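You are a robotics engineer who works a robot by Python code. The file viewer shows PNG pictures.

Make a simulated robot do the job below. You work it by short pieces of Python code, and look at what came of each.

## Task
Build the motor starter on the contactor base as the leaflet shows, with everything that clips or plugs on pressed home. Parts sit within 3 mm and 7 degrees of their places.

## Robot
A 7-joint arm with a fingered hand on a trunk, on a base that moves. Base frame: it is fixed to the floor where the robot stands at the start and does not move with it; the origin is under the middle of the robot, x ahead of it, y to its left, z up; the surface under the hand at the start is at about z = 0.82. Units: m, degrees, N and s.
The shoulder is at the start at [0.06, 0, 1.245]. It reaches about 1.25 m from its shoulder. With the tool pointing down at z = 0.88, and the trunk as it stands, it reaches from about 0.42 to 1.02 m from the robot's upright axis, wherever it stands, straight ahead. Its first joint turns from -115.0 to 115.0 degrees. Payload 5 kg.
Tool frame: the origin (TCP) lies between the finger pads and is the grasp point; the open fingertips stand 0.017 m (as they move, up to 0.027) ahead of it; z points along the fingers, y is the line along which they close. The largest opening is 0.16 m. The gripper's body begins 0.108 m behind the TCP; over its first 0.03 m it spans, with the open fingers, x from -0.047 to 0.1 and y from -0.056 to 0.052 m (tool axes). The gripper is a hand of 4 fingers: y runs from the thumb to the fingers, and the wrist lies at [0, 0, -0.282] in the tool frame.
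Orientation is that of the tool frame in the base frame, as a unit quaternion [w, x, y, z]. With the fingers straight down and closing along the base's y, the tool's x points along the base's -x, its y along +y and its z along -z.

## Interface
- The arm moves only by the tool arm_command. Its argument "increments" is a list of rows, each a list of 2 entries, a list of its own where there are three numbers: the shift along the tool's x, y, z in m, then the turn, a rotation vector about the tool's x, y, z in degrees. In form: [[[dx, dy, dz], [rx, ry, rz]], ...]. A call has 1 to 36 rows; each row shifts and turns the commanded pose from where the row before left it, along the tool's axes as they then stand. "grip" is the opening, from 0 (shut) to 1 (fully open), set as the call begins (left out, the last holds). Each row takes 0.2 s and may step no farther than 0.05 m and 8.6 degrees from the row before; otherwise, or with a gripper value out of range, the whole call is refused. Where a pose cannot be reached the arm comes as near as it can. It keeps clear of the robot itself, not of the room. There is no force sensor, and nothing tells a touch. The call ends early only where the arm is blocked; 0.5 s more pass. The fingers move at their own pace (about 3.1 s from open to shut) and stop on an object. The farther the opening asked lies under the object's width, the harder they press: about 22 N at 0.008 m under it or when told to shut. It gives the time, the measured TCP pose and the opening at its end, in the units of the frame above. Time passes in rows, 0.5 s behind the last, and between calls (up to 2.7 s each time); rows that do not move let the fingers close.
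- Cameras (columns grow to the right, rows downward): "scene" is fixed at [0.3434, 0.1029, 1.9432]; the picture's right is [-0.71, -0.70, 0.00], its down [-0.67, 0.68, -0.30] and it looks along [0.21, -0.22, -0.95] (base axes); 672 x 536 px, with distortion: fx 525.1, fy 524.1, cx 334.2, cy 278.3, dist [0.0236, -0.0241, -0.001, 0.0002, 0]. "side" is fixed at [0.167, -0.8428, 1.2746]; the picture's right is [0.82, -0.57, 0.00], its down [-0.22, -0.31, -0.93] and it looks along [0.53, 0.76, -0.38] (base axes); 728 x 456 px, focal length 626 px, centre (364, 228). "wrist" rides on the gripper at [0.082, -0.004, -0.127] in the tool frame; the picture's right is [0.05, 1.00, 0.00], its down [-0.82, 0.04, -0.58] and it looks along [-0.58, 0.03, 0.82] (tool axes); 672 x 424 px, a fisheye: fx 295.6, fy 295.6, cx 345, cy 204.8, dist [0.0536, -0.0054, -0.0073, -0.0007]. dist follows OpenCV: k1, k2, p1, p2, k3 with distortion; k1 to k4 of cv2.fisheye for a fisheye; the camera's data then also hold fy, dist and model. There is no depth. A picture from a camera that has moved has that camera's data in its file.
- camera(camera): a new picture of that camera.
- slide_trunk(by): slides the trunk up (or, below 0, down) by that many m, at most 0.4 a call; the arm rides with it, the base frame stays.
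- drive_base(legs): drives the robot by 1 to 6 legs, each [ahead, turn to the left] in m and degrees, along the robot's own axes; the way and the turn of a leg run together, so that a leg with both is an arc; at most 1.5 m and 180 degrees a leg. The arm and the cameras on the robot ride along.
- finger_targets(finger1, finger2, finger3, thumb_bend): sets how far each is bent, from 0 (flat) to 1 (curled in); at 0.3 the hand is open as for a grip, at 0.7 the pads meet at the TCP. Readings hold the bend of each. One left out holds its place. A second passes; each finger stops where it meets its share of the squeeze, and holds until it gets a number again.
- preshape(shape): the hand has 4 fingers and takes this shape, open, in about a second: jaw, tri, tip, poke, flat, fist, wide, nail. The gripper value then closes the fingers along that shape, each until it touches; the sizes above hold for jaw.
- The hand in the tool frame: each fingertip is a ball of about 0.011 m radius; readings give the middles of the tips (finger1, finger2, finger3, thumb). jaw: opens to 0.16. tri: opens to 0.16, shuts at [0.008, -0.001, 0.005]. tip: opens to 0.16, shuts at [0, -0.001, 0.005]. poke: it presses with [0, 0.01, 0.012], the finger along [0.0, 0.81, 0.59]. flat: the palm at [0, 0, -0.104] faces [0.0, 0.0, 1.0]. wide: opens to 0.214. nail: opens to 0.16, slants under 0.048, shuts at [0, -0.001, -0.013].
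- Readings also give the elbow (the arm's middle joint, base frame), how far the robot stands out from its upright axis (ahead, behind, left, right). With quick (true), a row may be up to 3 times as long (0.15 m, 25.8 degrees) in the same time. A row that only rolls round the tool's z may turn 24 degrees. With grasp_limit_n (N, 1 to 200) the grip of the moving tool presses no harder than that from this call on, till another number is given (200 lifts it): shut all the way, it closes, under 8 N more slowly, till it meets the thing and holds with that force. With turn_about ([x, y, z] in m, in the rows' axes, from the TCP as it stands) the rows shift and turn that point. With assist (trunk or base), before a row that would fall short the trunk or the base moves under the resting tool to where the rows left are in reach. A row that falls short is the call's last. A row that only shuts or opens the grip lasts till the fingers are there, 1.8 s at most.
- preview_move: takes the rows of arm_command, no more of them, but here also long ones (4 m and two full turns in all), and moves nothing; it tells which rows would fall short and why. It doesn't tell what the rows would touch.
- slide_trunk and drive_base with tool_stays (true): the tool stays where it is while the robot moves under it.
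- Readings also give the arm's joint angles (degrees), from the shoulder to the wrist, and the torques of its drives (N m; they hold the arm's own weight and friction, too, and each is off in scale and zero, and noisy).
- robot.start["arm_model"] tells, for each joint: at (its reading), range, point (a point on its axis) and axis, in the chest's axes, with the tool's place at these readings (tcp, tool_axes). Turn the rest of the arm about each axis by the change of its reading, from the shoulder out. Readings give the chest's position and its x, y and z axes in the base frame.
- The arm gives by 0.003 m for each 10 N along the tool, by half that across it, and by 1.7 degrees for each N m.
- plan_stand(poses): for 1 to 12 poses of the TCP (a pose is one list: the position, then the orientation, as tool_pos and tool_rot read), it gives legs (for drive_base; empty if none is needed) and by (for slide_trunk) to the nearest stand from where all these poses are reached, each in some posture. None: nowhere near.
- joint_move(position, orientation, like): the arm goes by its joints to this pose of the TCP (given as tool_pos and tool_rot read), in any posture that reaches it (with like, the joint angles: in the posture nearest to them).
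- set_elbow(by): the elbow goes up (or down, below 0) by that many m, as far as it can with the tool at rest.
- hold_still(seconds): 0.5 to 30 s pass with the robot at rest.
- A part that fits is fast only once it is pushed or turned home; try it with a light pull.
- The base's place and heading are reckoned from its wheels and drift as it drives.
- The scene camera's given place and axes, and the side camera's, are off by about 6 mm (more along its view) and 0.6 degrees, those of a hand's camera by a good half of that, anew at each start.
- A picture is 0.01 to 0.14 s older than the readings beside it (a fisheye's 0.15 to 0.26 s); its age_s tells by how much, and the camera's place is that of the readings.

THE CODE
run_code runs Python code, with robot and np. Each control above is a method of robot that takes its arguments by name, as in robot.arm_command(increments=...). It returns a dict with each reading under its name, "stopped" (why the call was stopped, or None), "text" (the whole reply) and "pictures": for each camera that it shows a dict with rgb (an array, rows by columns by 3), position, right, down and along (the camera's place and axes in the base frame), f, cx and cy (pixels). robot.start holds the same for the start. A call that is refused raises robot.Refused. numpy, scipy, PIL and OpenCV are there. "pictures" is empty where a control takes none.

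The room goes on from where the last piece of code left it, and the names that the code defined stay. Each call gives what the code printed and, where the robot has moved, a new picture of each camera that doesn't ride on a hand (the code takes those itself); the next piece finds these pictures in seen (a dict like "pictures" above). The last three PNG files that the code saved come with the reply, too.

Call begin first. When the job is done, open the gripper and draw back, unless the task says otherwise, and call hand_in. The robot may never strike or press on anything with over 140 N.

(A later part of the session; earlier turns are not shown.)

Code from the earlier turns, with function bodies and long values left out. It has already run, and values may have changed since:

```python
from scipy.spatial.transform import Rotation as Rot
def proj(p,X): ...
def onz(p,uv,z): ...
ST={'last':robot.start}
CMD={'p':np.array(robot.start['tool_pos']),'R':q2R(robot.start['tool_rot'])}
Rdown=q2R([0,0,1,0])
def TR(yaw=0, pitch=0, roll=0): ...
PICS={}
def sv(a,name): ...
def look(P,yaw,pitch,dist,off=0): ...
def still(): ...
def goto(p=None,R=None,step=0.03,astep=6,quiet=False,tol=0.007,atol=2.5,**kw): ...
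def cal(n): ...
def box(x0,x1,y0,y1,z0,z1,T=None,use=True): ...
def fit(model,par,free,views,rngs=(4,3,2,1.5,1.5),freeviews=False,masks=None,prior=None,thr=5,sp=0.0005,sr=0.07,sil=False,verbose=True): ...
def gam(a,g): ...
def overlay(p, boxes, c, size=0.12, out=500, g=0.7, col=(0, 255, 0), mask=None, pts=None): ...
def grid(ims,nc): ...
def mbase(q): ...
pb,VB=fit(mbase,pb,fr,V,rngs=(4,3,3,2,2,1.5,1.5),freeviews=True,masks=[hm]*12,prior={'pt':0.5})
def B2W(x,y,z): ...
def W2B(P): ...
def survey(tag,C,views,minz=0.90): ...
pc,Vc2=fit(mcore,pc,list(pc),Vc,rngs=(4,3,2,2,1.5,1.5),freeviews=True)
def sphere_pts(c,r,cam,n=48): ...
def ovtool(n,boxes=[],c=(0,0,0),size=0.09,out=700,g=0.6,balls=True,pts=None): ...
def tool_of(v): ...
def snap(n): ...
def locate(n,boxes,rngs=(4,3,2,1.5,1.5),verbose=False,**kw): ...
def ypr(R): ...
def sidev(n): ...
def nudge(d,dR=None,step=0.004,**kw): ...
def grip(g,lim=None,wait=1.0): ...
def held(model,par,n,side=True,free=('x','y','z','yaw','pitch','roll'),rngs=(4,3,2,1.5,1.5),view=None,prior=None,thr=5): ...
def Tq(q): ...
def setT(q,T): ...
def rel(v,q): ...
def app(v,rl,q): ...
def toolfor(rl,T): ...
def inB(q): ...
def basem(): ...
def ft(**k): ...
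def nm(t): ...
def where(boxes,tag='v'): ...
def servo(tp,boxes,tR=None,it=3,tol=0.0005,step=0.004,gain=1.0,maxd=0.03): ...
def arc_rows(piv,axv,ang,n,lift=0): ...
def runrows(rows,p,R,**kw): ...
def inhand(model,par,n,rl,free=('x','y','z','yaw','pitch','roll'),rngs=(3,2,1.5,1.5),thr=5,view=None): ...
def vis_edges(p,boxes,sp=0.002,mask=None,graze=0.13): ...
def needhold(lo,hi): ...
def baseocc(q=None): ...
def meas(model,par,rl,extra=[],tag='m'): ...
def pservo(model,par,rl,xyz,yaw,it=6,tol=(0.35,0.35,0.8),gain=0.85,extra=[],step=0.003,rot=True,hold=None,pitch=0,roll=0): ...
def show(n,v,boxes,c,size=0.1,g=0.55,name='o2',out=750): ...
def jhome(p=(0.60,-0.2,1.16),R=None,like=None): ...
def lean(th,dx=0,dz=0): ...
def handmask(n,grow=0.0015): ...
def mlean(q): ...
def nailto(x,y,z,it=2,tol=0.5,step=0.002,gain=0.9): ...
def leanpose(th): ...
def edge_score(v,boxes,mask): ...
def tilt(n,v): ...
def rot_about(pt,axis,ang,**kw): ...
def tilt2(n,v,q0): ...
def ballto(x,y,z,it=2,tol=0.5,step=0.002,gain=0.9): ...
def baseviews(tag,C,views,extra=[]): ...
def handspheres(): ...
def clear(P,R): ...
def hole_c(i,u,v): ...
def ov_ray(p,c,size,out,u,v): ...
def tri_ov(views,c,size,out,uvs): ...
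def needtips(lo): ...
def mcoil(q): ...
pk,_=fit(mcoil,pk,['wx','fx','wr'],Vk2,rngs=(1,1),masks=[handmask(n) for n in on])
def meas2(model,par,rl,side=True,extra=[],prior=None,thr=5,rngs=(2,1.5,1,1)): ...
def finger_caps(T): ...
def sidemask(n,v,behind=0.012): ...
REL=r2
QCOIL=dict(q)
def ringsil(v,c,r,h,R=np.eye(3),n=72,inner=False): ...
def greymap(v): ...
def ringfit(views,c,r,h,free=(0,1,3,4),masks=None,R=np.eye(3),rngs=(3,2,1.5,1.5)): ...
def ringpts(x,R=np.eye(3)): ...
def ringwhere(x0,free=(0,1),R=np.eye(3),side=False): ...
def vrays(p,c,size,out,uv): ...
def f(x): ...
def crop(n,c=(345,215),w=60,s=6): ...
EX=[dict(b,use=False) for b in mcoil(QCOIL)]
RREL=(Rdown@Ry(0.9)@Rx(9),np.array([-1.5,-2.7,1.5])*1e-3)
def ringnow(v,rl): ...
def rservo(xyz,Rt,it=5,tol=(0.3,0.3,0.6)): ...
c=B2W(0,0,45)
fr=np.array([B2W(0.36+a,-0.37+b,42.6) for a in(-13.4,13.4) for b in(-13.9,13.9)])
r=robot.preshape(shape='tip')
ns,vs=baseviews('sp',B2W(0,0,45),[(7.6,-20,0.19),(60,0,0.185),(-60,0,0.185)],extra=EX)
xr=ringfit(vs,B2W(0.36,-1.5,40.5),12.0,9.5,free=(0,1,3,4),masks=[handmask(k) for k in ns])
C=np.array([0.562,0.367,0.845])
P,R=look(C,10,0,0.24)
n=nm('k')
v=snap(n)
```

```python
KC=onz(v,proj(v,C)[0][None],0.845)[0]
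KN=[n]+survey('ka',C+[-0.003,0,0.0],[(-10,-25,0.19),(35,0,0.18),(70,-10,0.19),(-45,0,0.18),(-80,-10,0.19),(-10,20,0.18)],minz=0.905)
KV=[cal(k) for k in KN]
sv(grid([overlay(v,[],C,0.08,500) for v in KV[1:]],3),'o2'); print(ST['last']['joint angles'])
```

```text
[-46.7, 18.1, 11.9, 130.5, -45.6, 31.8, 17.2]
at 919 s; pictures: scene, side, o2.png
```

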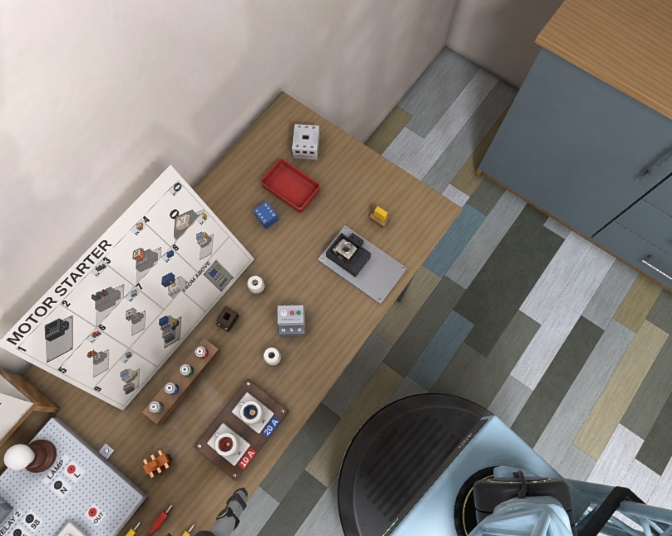

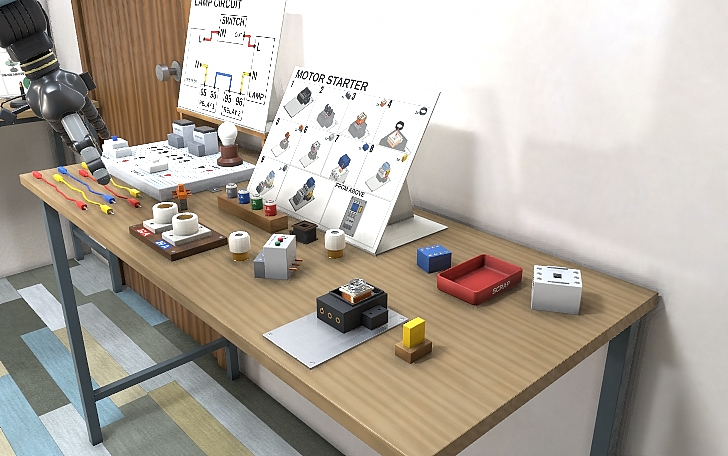

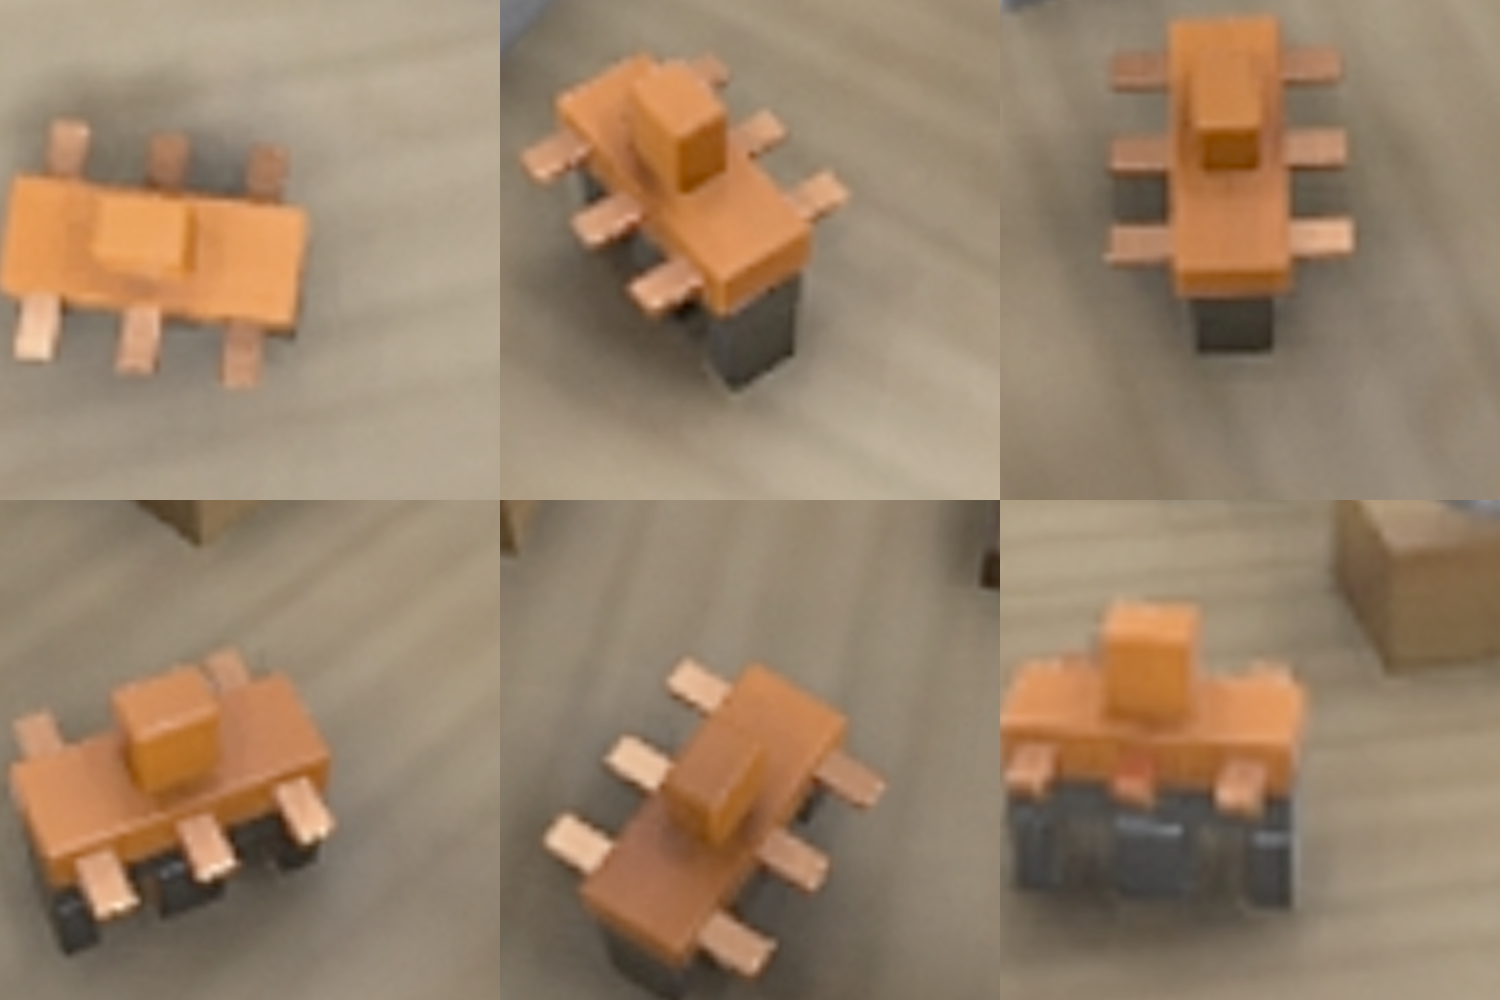

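```python
def trv(obs,c,size,out):
    A=np.zeros((3,3));b=np.zeros(3)
    for p,uv in obs:
        d=vrays(p,c,size,out,[uv])[0]; M=np.eye(3)-np.outer(d,d); A+=M; b+=M@p['position']
    X=np.linalg.solve(A,b); return X
for nme,o in dict(nl=[(2,(58,100)),(4,(50,362)),(1,(0,292))],nr=[(2,(220,283)),(4,(328,255)),(1,(297,322))],fr=[(2,(310,232)),(4,(285,175)),(1,(306,210))],fl=[(2,(148,53)),(4,(15,265)),(1,(15,177))],
  pnl=[(2,(130,77)),(4,(135,232))],pnr=[(2,(180,133)),(4,(217,200))],pfr=[(2,(222,108)),(4,(195,165))],leg=[(2,(235,390)),(3,(197,352)),(6,(290,408))],tab=[(2,(130,290)),(4,(308,340)),(1,(222,386))]).items():
    print(nme,(trv([(KV[i],uv) for i,uv in o],C,0.08,500)*1e3).round(1))
```

```text
nl [559.1 406.  854.8]
nr [548.5 361.8 854.6]
fr [565.2 357.6 854.1]
fl [576.3 401.3 855.6]
pnl [560.3 389.3 871.3]
pnr [557.4 376.6 870.8]
pfr [565.  375.  870.5]
leg [551.2 361.8 821.1]
tab [540.2 373.4 851.8]
at 919 s; pictures: none, as the robot has not moved
```

```python
def mcar(q):
    T=q.get('T') or Tq(q)
    B=[box(-q['a'],q['a'],-q['b'],q['b'],q['z0'],q['z1'],T),box(-q['pa'],q['pa'],-q['pb'],q['pb'],q['z1'],q['z2'],T),
       box(-q['w'],q['w'],-q['L'],q['L'],q['h0'],q['z0'],T),box(-q['w'],q['w'],-q['c'],q['c'],q['hc'],q['h0'],T),box(-q['w'],q['w'],q['o'],q['L'],0,q['h0'],T),box(-q['w'],q['w'],-q['L'],-q['o'],0,q['h0'],T)]
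    for k in(-1,0,1):
        B+=[box(q['a'],q['ta'],k*q['tp']-q['tw'],k*q['tp']+q['tw'],q['t0'],q['t1'],T),box(-q['ta'],-q['a'],k*q['tp']-q['tw'],k*q['tp']+q['tw'],q['t0'],q['t1'],T)]
    return B
pr=dict(x=562.3,y=381.7,z=820.7,yaw=-14,pitch=0,roll=0,a=8.7,b=22.7,z0=26,z1=34,pa=4.5,pb=6.5,z2=50,w=6,L=22.5,h0=18,c=6.5,hc=0,o=16.5,ta=19,tp=15.8,tw=3,t0=29.5,t1=31.3)
KM=[handmask(k) for k in KN]
pr,KV2=fit(mcar,pr,['x','y','yaw','a','b','z1','pa','pb','z2','ta','tp','tw','t1'],KV,freeviews=True,masks=KM,sp=0.001,sr=0.1)
pr,KV2=fit(mcar,pr,['x','y','yaw','a','b','z0','z1','pa','pb','z2','w','L','h0','c','o','ta','tp','tw','t0','t1','hc'],KV,rngs=(2,1.5,1,1),freeviews=True,masks=KM,sp=0.001,sr=0.1,prior=dict(h0=2,hc=1,t0=1))
KC=np.array([pr['x'],pr['y'],845])*1e-3
sv(grid([overlay(v,mcar(pr),KC,0.07,500,g=0.55) for v in KV2[1:]],3),'o2')
sv(grid([overlay(v,[],KC,0.07,700,g=0.45) for v in [KV2[6],KV2[4]]],2),'o3'); print(pc)
```

```text
n 1396 med|r| 0.3 x=562.25(0.42) y=381.94(0.39) yaw=-14.35(0.11) a=8.96(0.04) b=22.76(0.07) z1=34.22(0.14) pa=4.71(0.07) pb=6.56(0.08) z2=49.15(0.18) ta=18.91(0.10) tp=16.01(0.05) tw=2.77(0.04) t1=30.79(0.15)
n 1409 med|r| 0.2 x=562.55(0.43) y=382.04(0.39) yaw=-14.41(0.10) a=8.90(0.05) b=22.82(0.07) z0=24.91(0.27) z1=34.20(0.23) pa=4.77(0.07) pb=6.55(0.09) z2=49.12(0.26) w=6.52(0.09) L=22.77(0.10) h0=20.87(0.29) c=5.84(0.18) o=16.71(0.14) ta=19.10(0.11) tp=16.03(0.05) tw=2.87(0.04) t0=30.61(0.26) t1=30.78(0.24) hc=-0.16(0.42)
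{'x': np.float64(517.9130792757239), 'y': np.float64(-370.561305292612), 'z': np.float64(820.5987724271718), 'yaw': np.float64(15.576560001144118), 'L': np.float64(22.693542776116132), 'w': np.float64(6.6734807229403), 'h0': np.float64(8.39958108853007), 'h': np.float64(25.35157601366314), 'c': np.float64(5.63810312420525), 'o': np.float64(16.306811171977156)}
at 919 s; pictures: o2.png, o3.png
```

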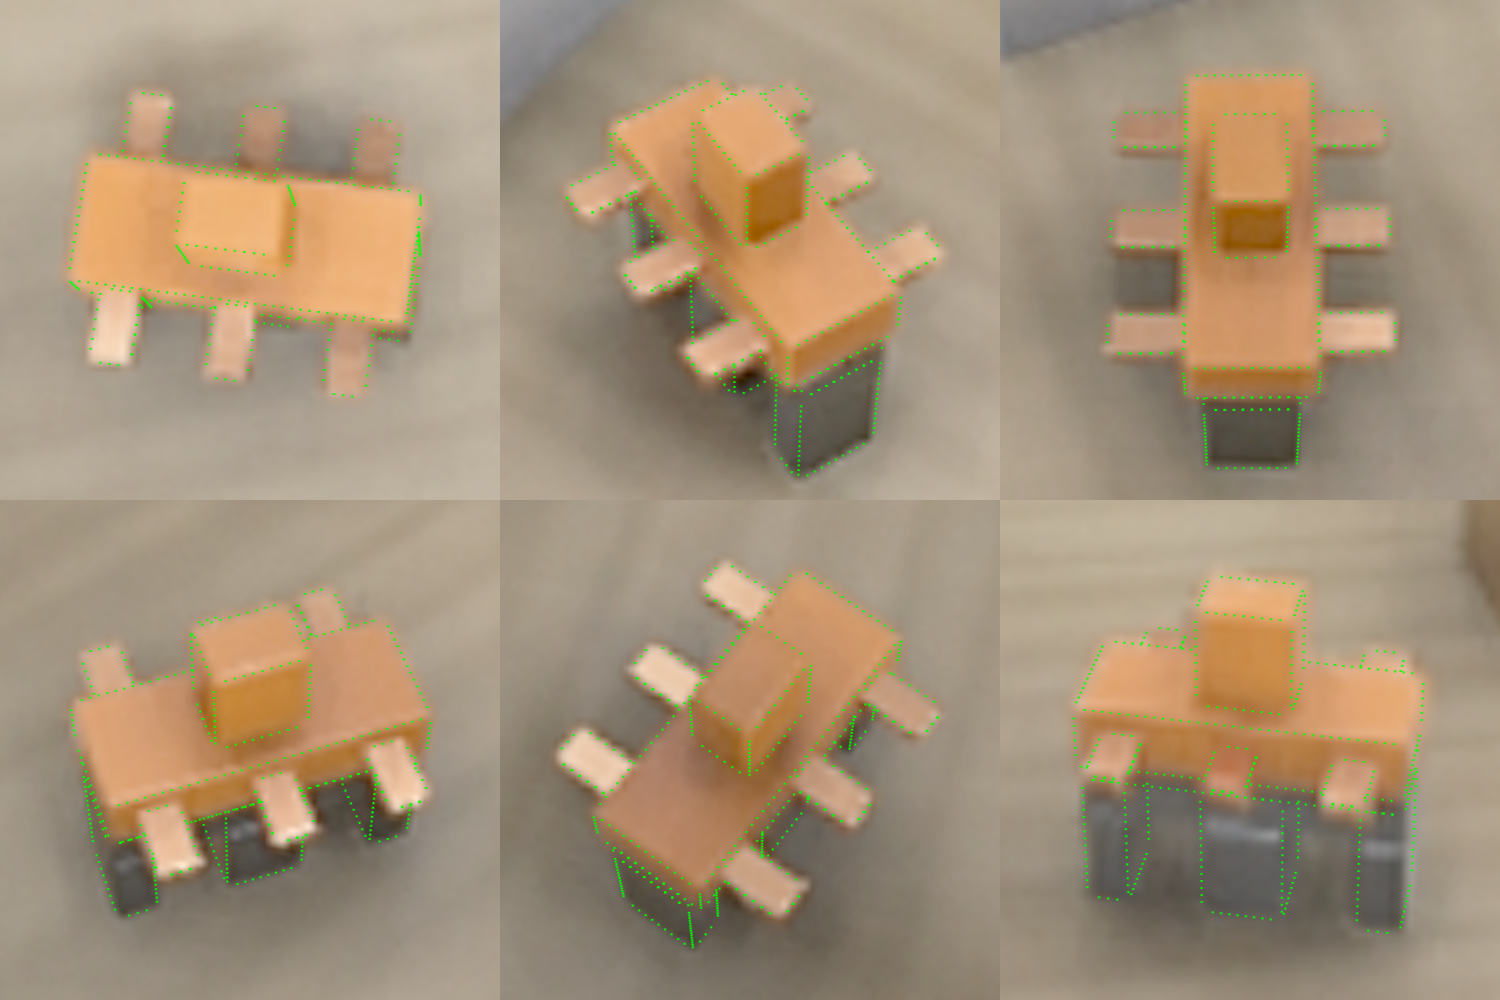

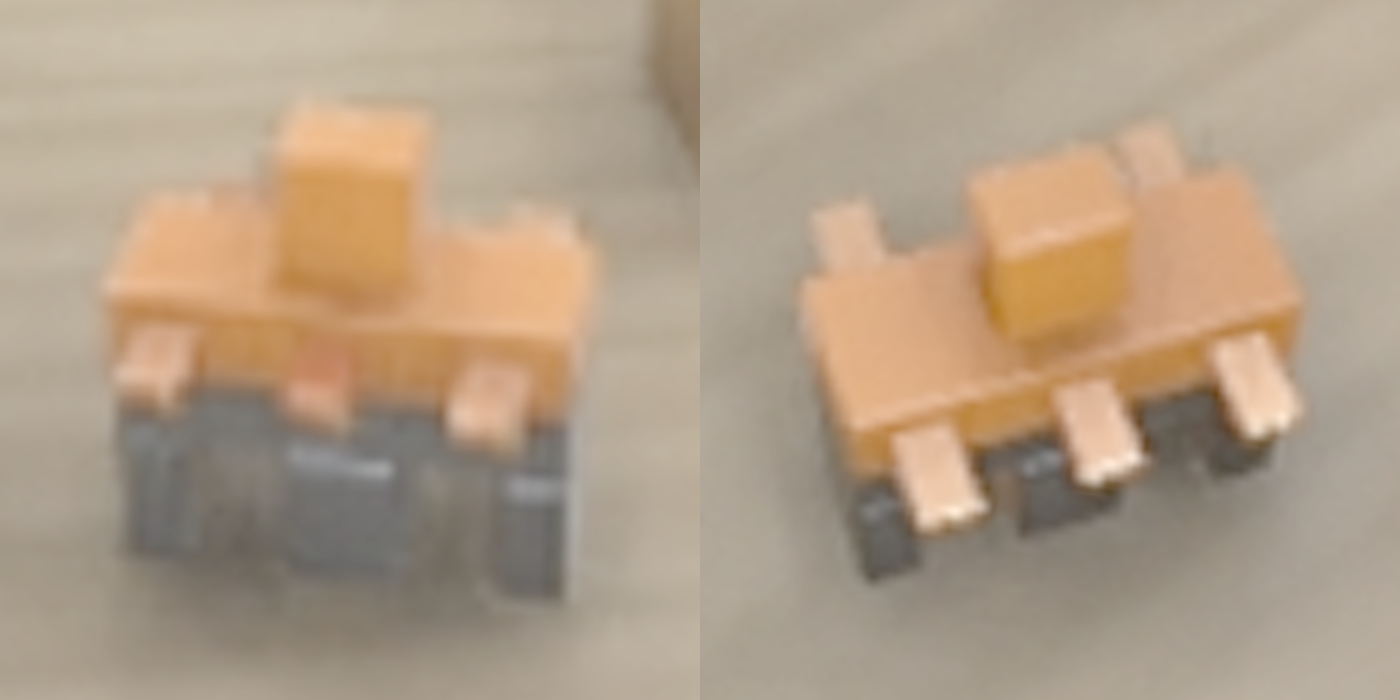

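```python
pr.update(z0=25.2,h0=17,t0=29.2,t1=30.8,hc=0)
cc=np.array([0.57,0.40,0.835])
sv(grid([overlay(KV2[i],[],cc,0.30,750,g=0.8) for i in (0,1,2,6)],2),'o2')
```

```text
at 919 s; pictures: o2.png
```

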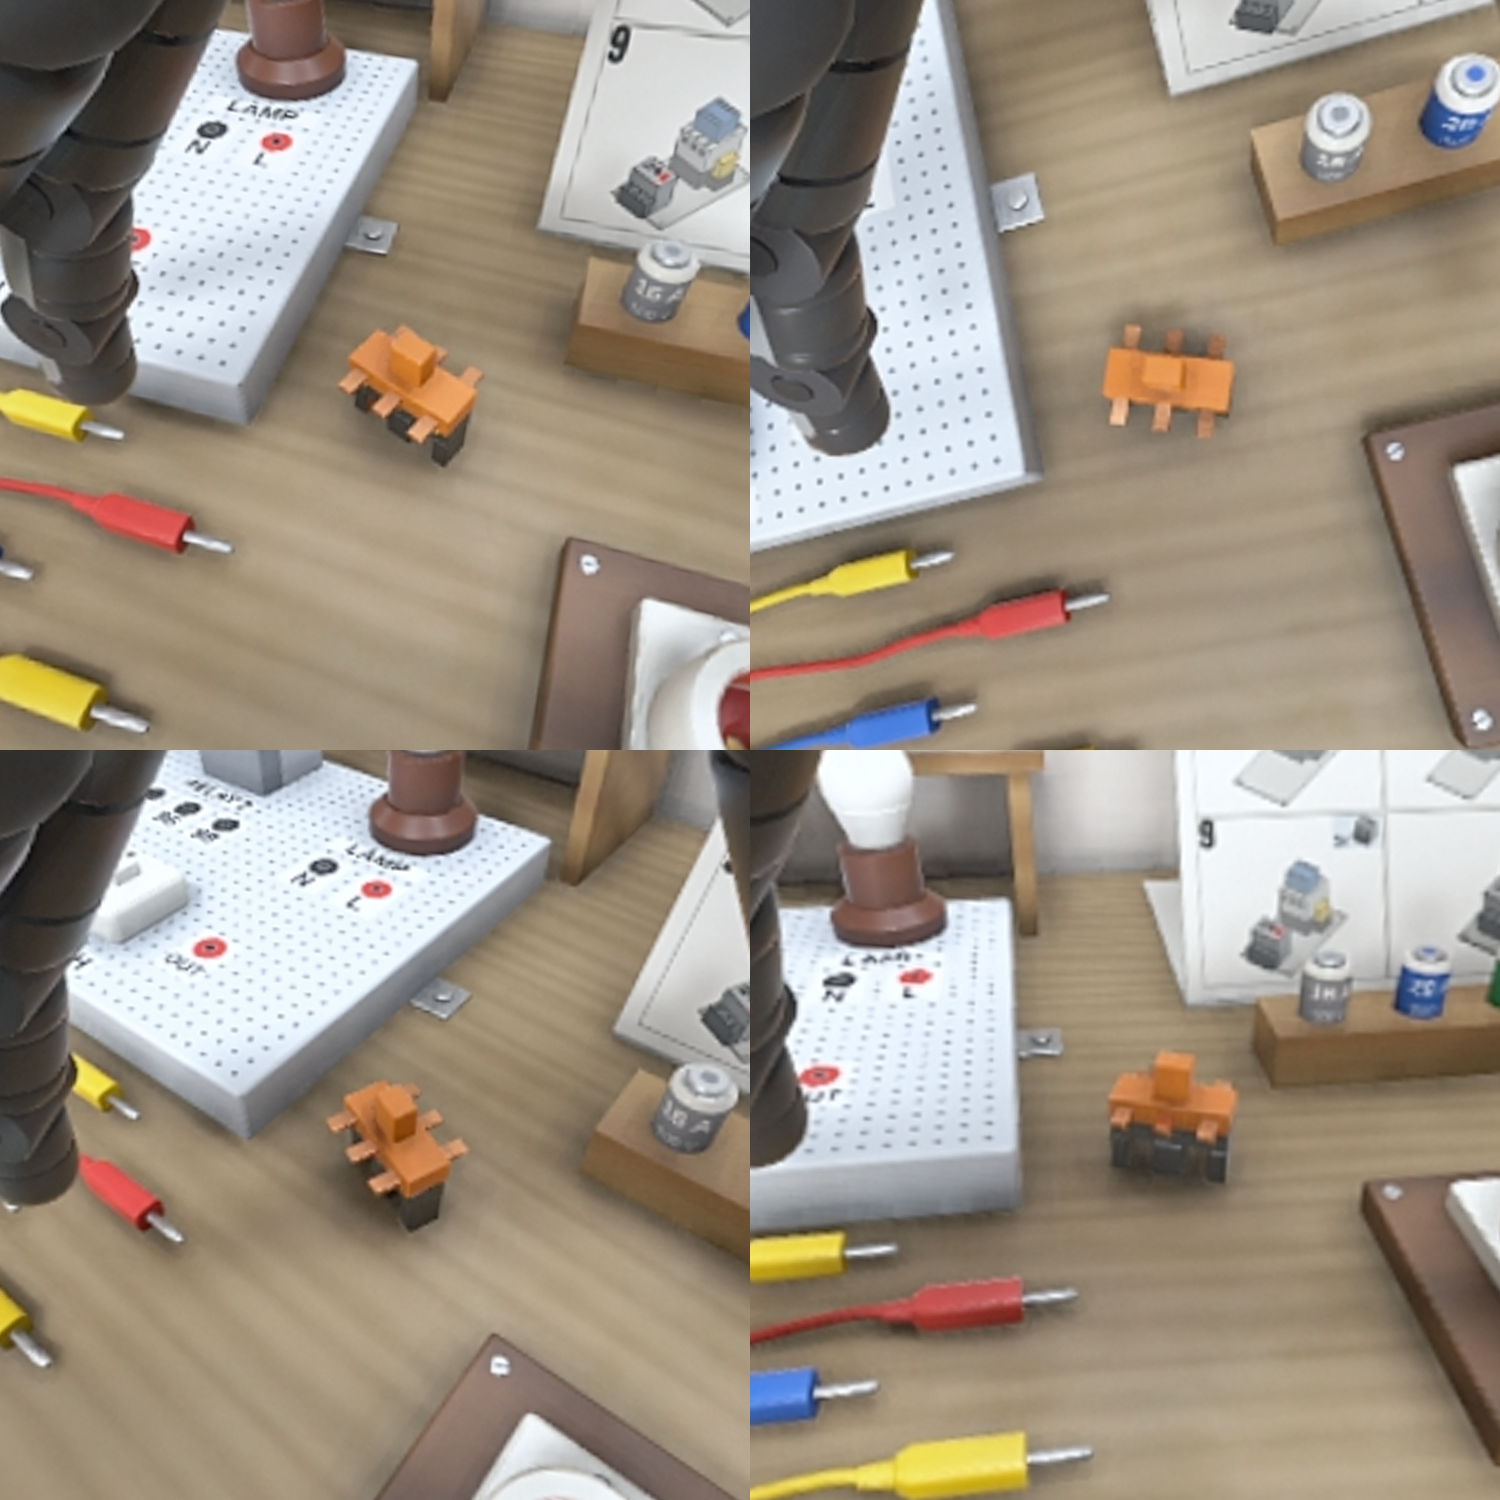

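```python
for nme,o in dict(top=[(0,(240,385)),(1,(276,475)),(2,(244,347)),(6,(259,400))],far=[(0,(416,62)),(2,(548,92)),(6,(257,150))],out=[(2,(209,198)),(6,(69,326)),(0,(134,239))],fuse=[(0,(570,540)),(1,(619,436)),(2,(494,587)),(6,(614,435))]).items():
    print(nme,(trv([(KV2[i],uv) for i,uv in o],cc,0.30,750)*1e3).round(1))
print(pcoil if 'pcoil' in globals() else pk)
```

```text
top [535.1 439.5 847.9]
far [777.2 471.4 849.8]
out [581.8 523.2 850.2]
fuse [536.  311.  832.7]
{'x': np.float64(538.8428377050199), 'y': np.float64(-395.1904881393862), 'z': 820.7, 'yaw': np.float64(7.842112594001722), 'a': np.float64(19.063169554993678), 'b': np.float64(15.58990906532205), 'h': np.float64(27.39129177015778), 't0': 1.6, 't1': np.float64(1.8267645382509332), 'tx': np.float64(25.512608337671516), 'ty': np.float64(14.895886220089183), 'tz0': 0, 'tz1': np.float64(16.266755951727532), 'hx': np.float64(7.533320532377013), 'hy': np.float64(6.380297849357359), 'rz': np.float64(2.063775062179812), 'wr': np.float64(1.107734264864505), 'pitch': 0, 'roll': 0, 'wx': np.float64(1.211654802763573), 'fx': np.float64(15.123491857698086)}
at 919 s; pictures: none, as the robot has not moved
```

```python
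print('coil REL',REL[1]*1000, Rot.from_matrix(Rdown@REL[0]).as_euler('ZYX',degrees=True))
Rk=TR(pr['yaw'],0,3.5)
def graspP(q,zc,R,off=(0,-1.0,5.2)):
    T=Tq(q); return T[1]+T[0]@np.array([0,0,zc*1e-3])-R@(np.array(off)*1e-3)
tp=graspP(pr,29,Rk); print(tp)
goto([0.52,0.37,0.94],Rk,quiet=True); grip(0.37,lim=200,wait=0.5)
goto(tp+[0,0,0.045],Rk)
n,v,P,R=servo(tp+[0,0,0.03],mcar(pr),Rk,it=2,tol=0.0007)
print(ST['last']['fingertips'],ST['last']['joint angles'])
sv(overlay(v,mcar(pr),KC,0.12,900,g=0.6),'o2')
```

```text
coil REL [ 1.3799 -1.1989 30.1333] [-0.332   1.9431 -3.7739]
[0.5627 0.3827 0.855 ]
grip 0.37 w 0.0597 tips [[-0.0001, 0.0395, 0.0061], [-0.0002, -0.0434, 0.0043]]
 t 924.2 pos [0.5616 0.3807 0.8997] err mm [-1.1 -2.  -0.3] rot err [ 0.34  0.17 -0.08] w 0.0597 stop None
 at [0.5605 0.3816 0.9009] ypr [-14.42  -0.12   3.88] d [  2.17   1.05 -15.96] vs reading [-0.2  0.8  0.1]
 at [0.5638 0.3809 0.8863] ypr [-14.41  -0.06   3.86] d [-1.1   1.84 -1.37] vs reading [-0.3 -0.6  0.3]
 at [0.5619 0.3825 0.8847] ypr [-14.4   -0.11   3.85] d [0.77 0.17 0.23] vs reading [ 0.1  0.7 -0.3]
[[0.0305, 0.1249, -0.0145], [-0.0001, 0.0395, 0.0061], [-0.03, 0.125, -0.0148], [-0.0002, -0.0434, 0.0043]] [-27.2, 33.2, 11.3, 110.6, -6.6, 34.0, -33.7]
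at 928 s; pictures: scene, side, o2.png
```

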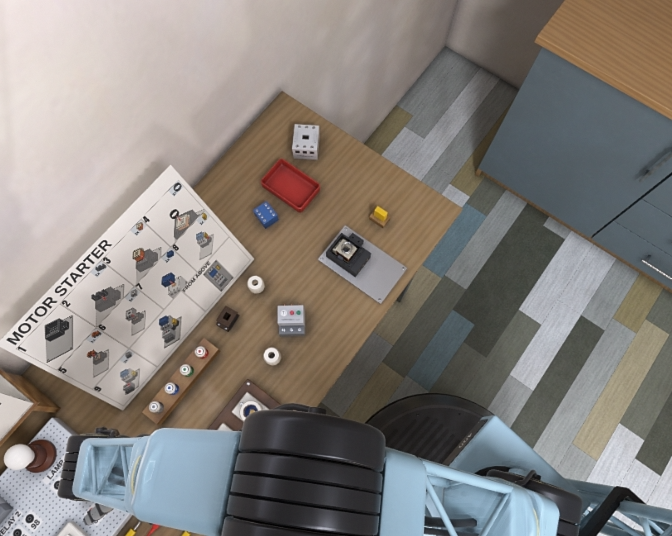

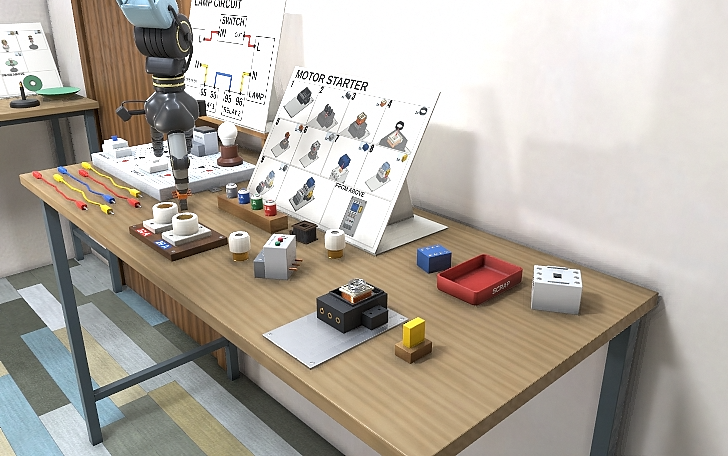

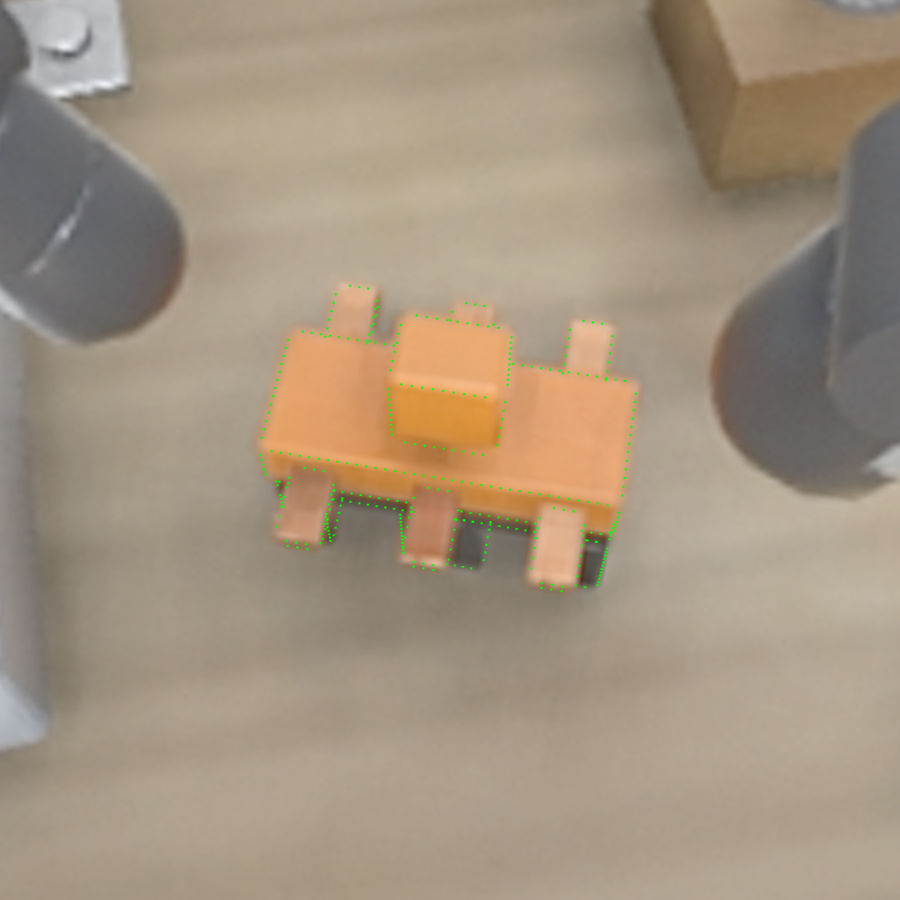

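```python
Rk=TR(pr['yaw'],0,2.3); tp=graspP(pr,29,Rk)
nudge([0.0004,0,-0.02],Rk@CMD['R'].T,step=0.005,quiet=True)
n,v,P,R=servo(tp,mcar(pr),None,it=4,tol=0.0007)
tips=np.array(ST['last']['fingertips']); T=Tq(pr); print(((tips@R.T+P-T[1])@T[0]*1000).round(1))
sv(overlay(v,mcar(pr),KC,0.12,900,g=0.6),'o2')
```

```text
at [0.5617 0.3832 0.8653] ypr [-14.29  -0.29   2.56] d [  1.03  -0.4  -10.39] vs reading [0.1 0.3 0.4]
 at [0.5627 0.383  0.8556] ypr [-14.29  -0.29   2.54] d [ 0.08 -0.2  -0.67] vs reading [ 0.1  0.5 -0.2]
[[-30.8 125.   55.1]
 [ -0.1  40.7  30.6]
 [ 29.7 125.2  55.1]
 [  0.1 -42.2  28.7]]
at 931 s; pictures: scene, side, o2.png
```

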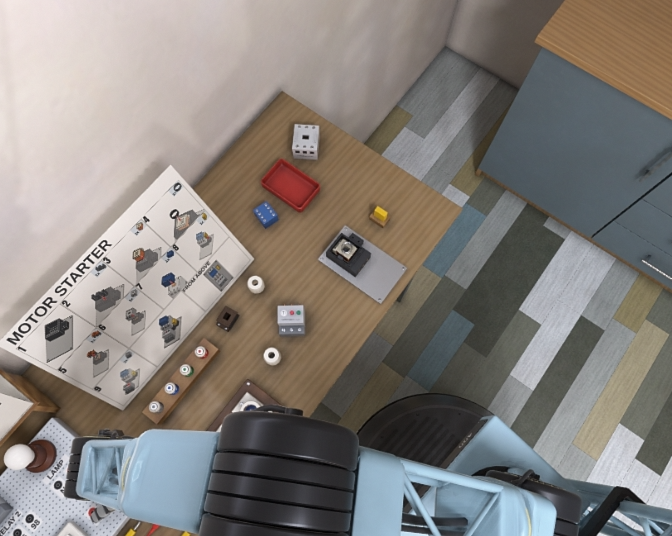

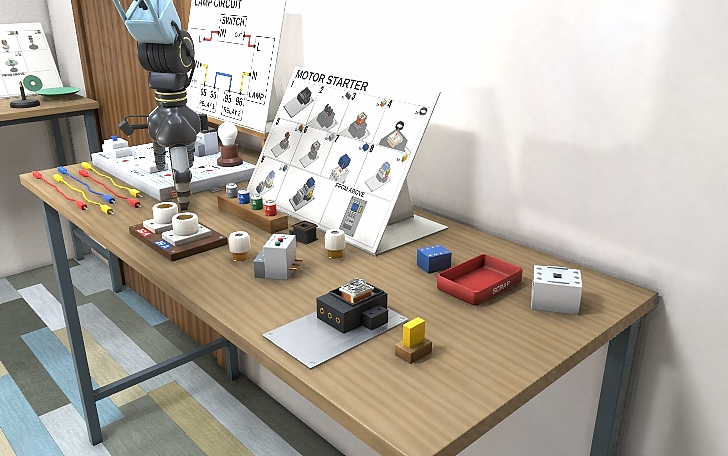

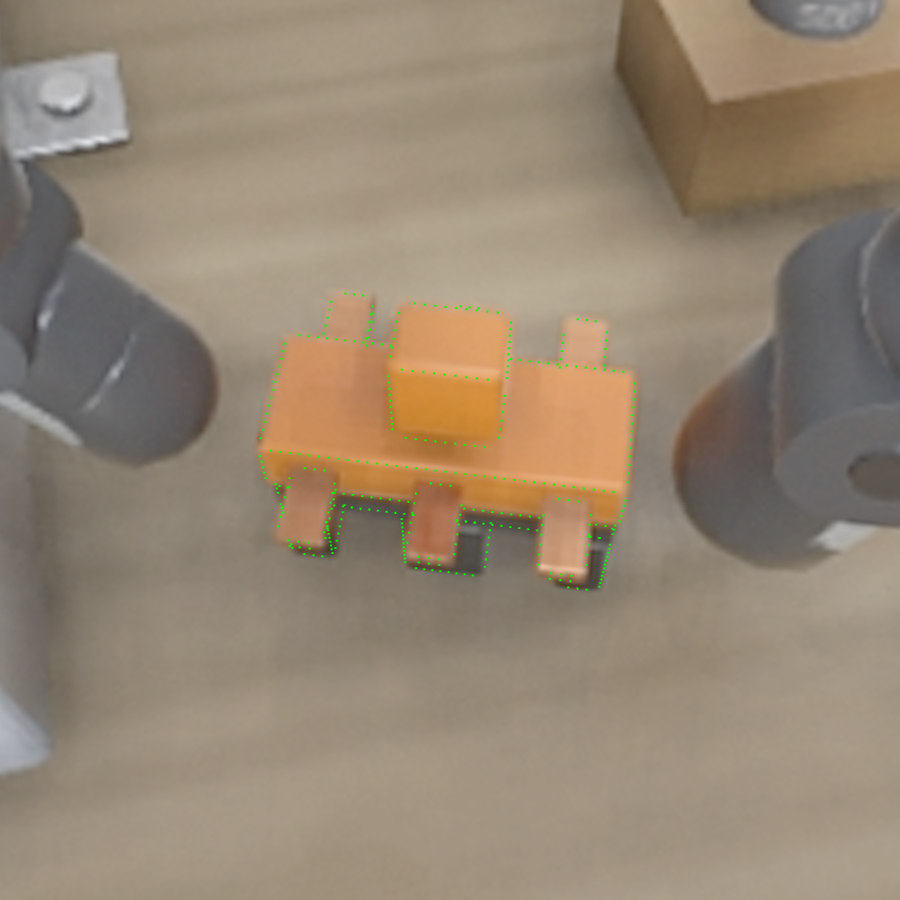

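```python
nudge([0,0,-0.0007],quiet=True)
r=grip(0.252,wait=1.5); print(r['fingertips'])
nudge([0,0,0.004],step=0.002,quiet=True)
n=nm('k'); v=snap(n); print(ST['last']['fingertips'])
RK=rel(v,dict(pr,z=pr['z']+4)); qk,RK=inhand(mcar,pr,n,RK)
sv(overlay(v,mcar(qk),KC,0.12,900,g=0.6),'o2')
```

```text
grip 0.252 w 0.0419 tips [[0.0006, 0.0323, 0.0065], [0.0005, -0.0347, 0.0045]]
[[0.0305, 0.108, -0.002], [0.0006, 0.0323, 0.0065], [-0.0295, 0.1078, -0.002], [0.0005, -0.0347, 0.0045]]
[[0.0302, 0.0998, 0.0021], [0.0006, 0.0323, 0.0065], [-0.0299, 0.1035, 0.0006], [-0.0003, -0.0334, 0.0043]]
 t 936.0 w 0.0413 in tool [ 0.09 -0.34 33.92] [ 1.39 -0.76 -1.07] px [345.73 160.54] world z 823.96 tilt -0.62 1.54
at 936 s; pictures: scene, side, o2.png
```

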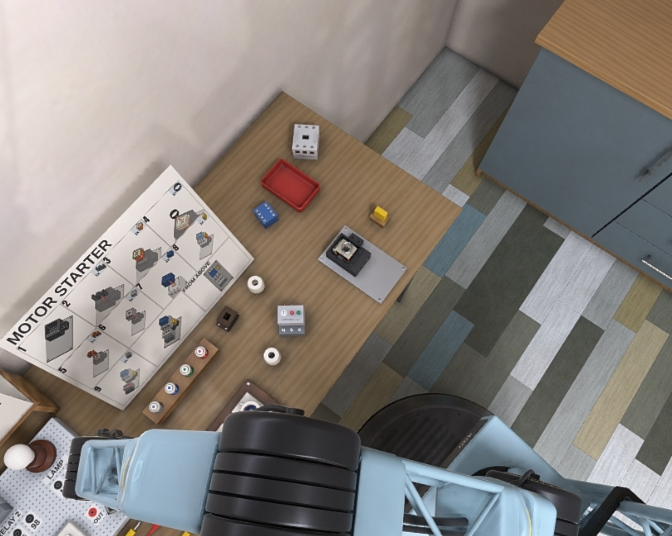

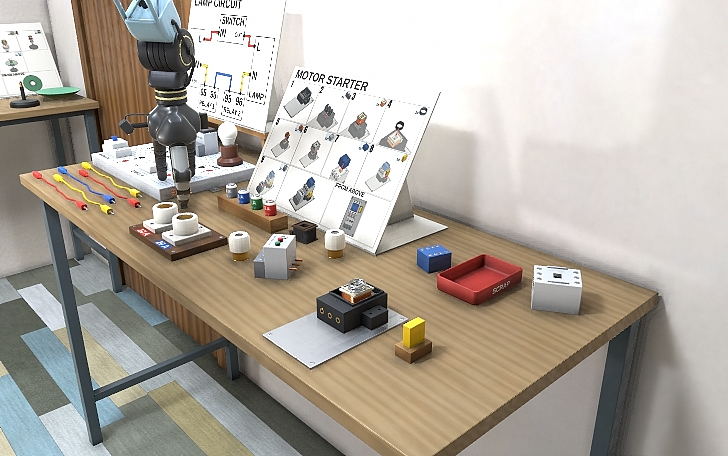

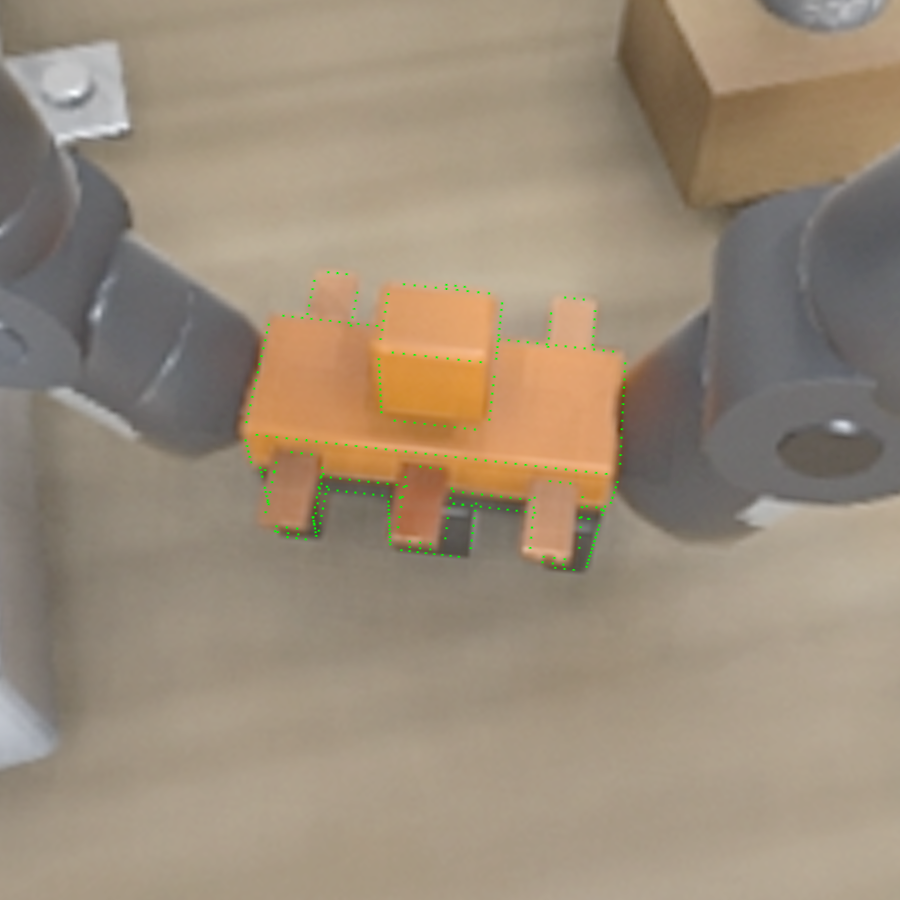

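```python
nudge([0,0,0.004],step=0.002,quiet=True)
for w in (5,6):
    ST['last']=robot.hold_still(seconds=w); n=nm('k'); v=snap(n); print(ST['last']['fingertips']); qk,RK=inhand(mcar,pr,n,RK)
```

```text
[[0.0297, 0.1069, -0.0024], [0.0006, 0.0323, 0.0065], [-0.0302, 0.1088, -0.0029], [-0.0004, -0.0343, 0.0037]]
 t 942.4 w 0.0416 in tool [-0.27 -0.65 34.07] [-0.05 -1.61 -2.41] px [345.18 160.93] world z 827.04 tilt -1.37 0.24
[[0.0305, 0.1032, -0.0011], [0.0006, 0.0323, 0.0065], [-0.03, 0.104, 0.0001], [0.0006, -0.0332, 0.0042]]
 t 948.9 w 0.0411 in tool [-0.39 -0.65 34.64] [-0.07 -1.36 -2.08] px [345.16 160.69] world z 826.46 tilt -1.11 0.57
at 949 s; pictures: scene, side
```

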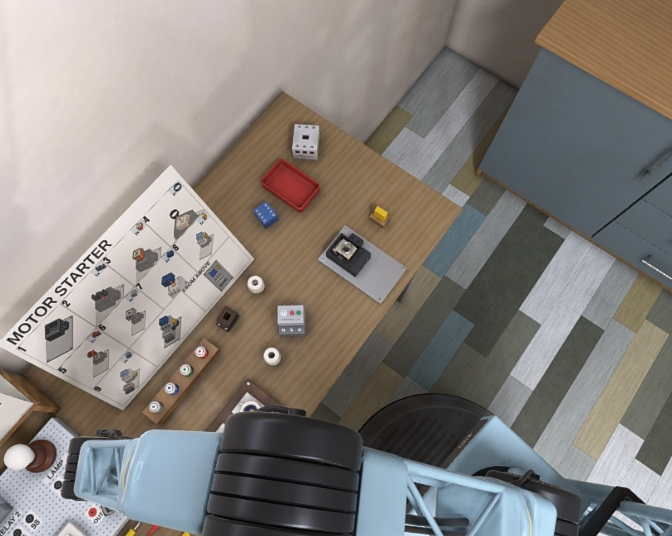

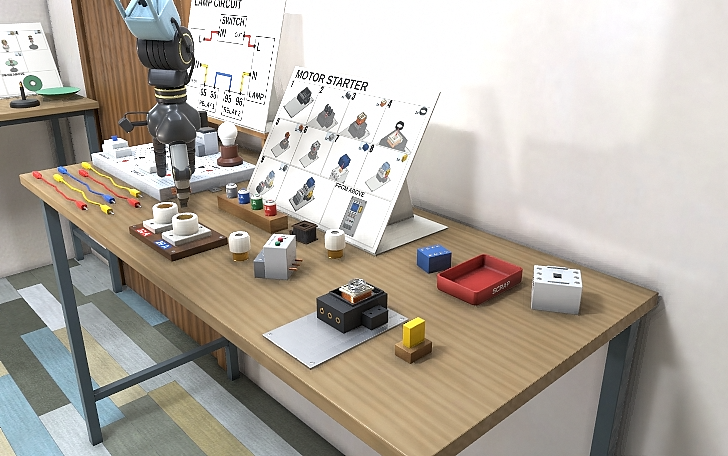

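```python
for i in range(12):
    r=still(); t=np.array(r['fingertips'])*1000; print(r['t'],r['gripper_width'],t[:,1],t[3],t[1])
n=nm('k'); v=snap(n); qk,RK=inhand(mcar,pr,n,RK)
```

```text
949.4 0.0411 [105.1  32.3 105.1 -33.2] [  0.6 -33.2   4.2] [ 0.6 32.3  6.5]
949.9 0.0421 [109.2  32.3 109.3 -34.8] [ -0.1 -34.8   4.8] [ 0.6 32.3  6.5]
950.4 0.0413 [101.2  32.3 103.1 -33. ] [  0.6 -33.    4.1] [ 0.6 32.3  6.5]
950.9 0.0413 [104.3  32.3 103.6 -33. ] [  0.6 -33.    4.1] [ 0.6 32.3  6.5]
951.4 0.0424 [108.2  30.9 107.7 -34. ] [  0.1 -34.    4.1] [-0.2 30.9  7.1]
952.0 0.0424 [101.4  30.9 103.5 -33.5] [  0.  -33.5   4.6] [-0.2 30.9  7.1]
952.5 0.0419 [ 96.3  30.9  98.7 -33.5] [  0.  -33.5   4.6] [-0.2 30.9  7.1]
953.0 0.0422 [100.7  32.6 102.8 -33.5] [  0.  -33.5   4.6] [ 0.1 32.6  5.7]
953.5 0.0422 [ 99.5  32.6 102.8 -33.5] [  0.  -33.5   4.6] [ 0.1 32.6  5.7]
954.0 0.0422 [ 99.5  32.6 102.8 -33.5] [  0.  -33.5   4.6] [ 0.1 32.6  5.7]
954.5 0.0422 [ 99.5  32.6 102.8 -33.5] [  0.  -33.5   4.6] [ 0.1 32.6  5.7]
955.0 0.0422 [ 99.5  32.6 102.8 -33.5] [  0.  -33.5   4.6] [ 0.1 32.6  5.7]
 t 955.5 w 0.0422 in tool [-1.22 -0.53 34.54] [ 0.02 -2.58 -1.89] px [345.28 161.98] world z 826.47 tilt -2.33 0.75
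at 956 s; pictures: scene, side
```

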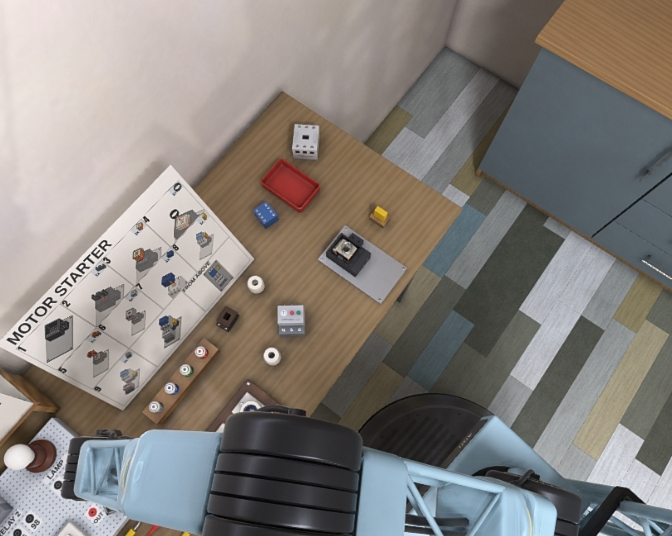

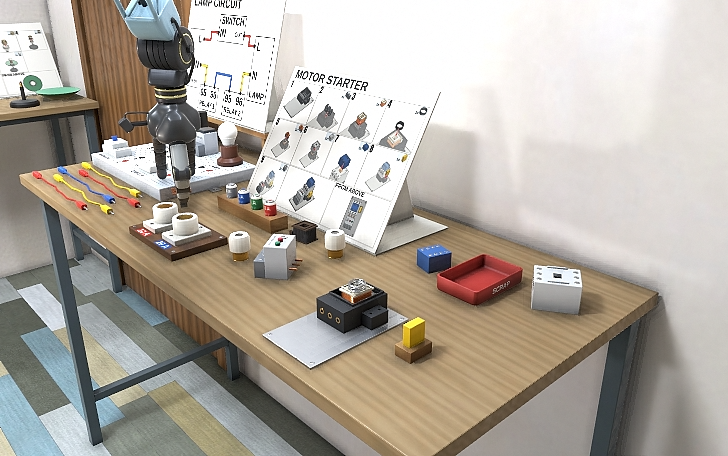

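```python
ST['last']=robot.hold_still(seconds=5); n=nm('k'); v=snap(n); print(ST['last']['fingertips']); qk,RK=inhand(mcar,pr,n,RK)
assert RK[1][2]<0.0356
goto([CMD['p'][0],CMD['p'][1],0.94],step=0.008,quiet=True); needhold(0.039,0.045)
n=nm('k'); v=snap(n); qk,RK=inhand(mcar,pr,n,RK); assert RK[1][2]<0.0358
for yy,yw in ((0.2,-7),(0.0,0),(-0.198,7.57)):
    goto([0.585 if yy>-0.1 else 0.604,yy,0.94],TR(yw,0,2.3),step=0.012,quiet=True); needhold(0.039,0.045)
    n=nm('k'); v=snap(n); qk,RK=inhand(mcar,pr,n,RK); assert RK[1][2]<0.0362
show(n,v,mcar(qk),B2W(0,0,70),0.16)
```

```text
[[0.0299, 0.0995, 0.0025], [0.0001, 0.0326, 0.0057], [-0.0296, 0.1028, 0.0026], [0.0, -0.0335, 0.0046]]
 t 961.0 w 0.0422 in tool [-1.24 -0.48 34.47] [ 0.03 -2.66 -1.78] px [345.35 162.06] world z 826.64 tilt -2.42 0.87
 t 964.1 w 0.0422 in tool [-0.12 -0.72 34.19] [-0.1  -1.35 -2.23] px [345.08 160.62] world z 907.9 tilt -1.13 0.44
 t 968.2 w 0.0422 in tool [-0.21 -0.9  34.49] [-0.28 -0.78 -2.66] px [344.76 160.52] world z 906.75 tilt -1.06 -0.12
 t 972.6 w 0.0422 in tool [-0.05 -0.76 34.31] [-0.01 -1.   -2.44] px [345.03 160.42] world z 906.31 tilt -1.05 0.23
 t 976.9 w 0.0422 in tool [-0.2  -0.68 34.06] [ 0.05 -1.42 -2.24] px [345.14 160.84] world z 907.49 tilt -1.41 0.32
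at 977 s; pictures: scene, side, o2.png
```

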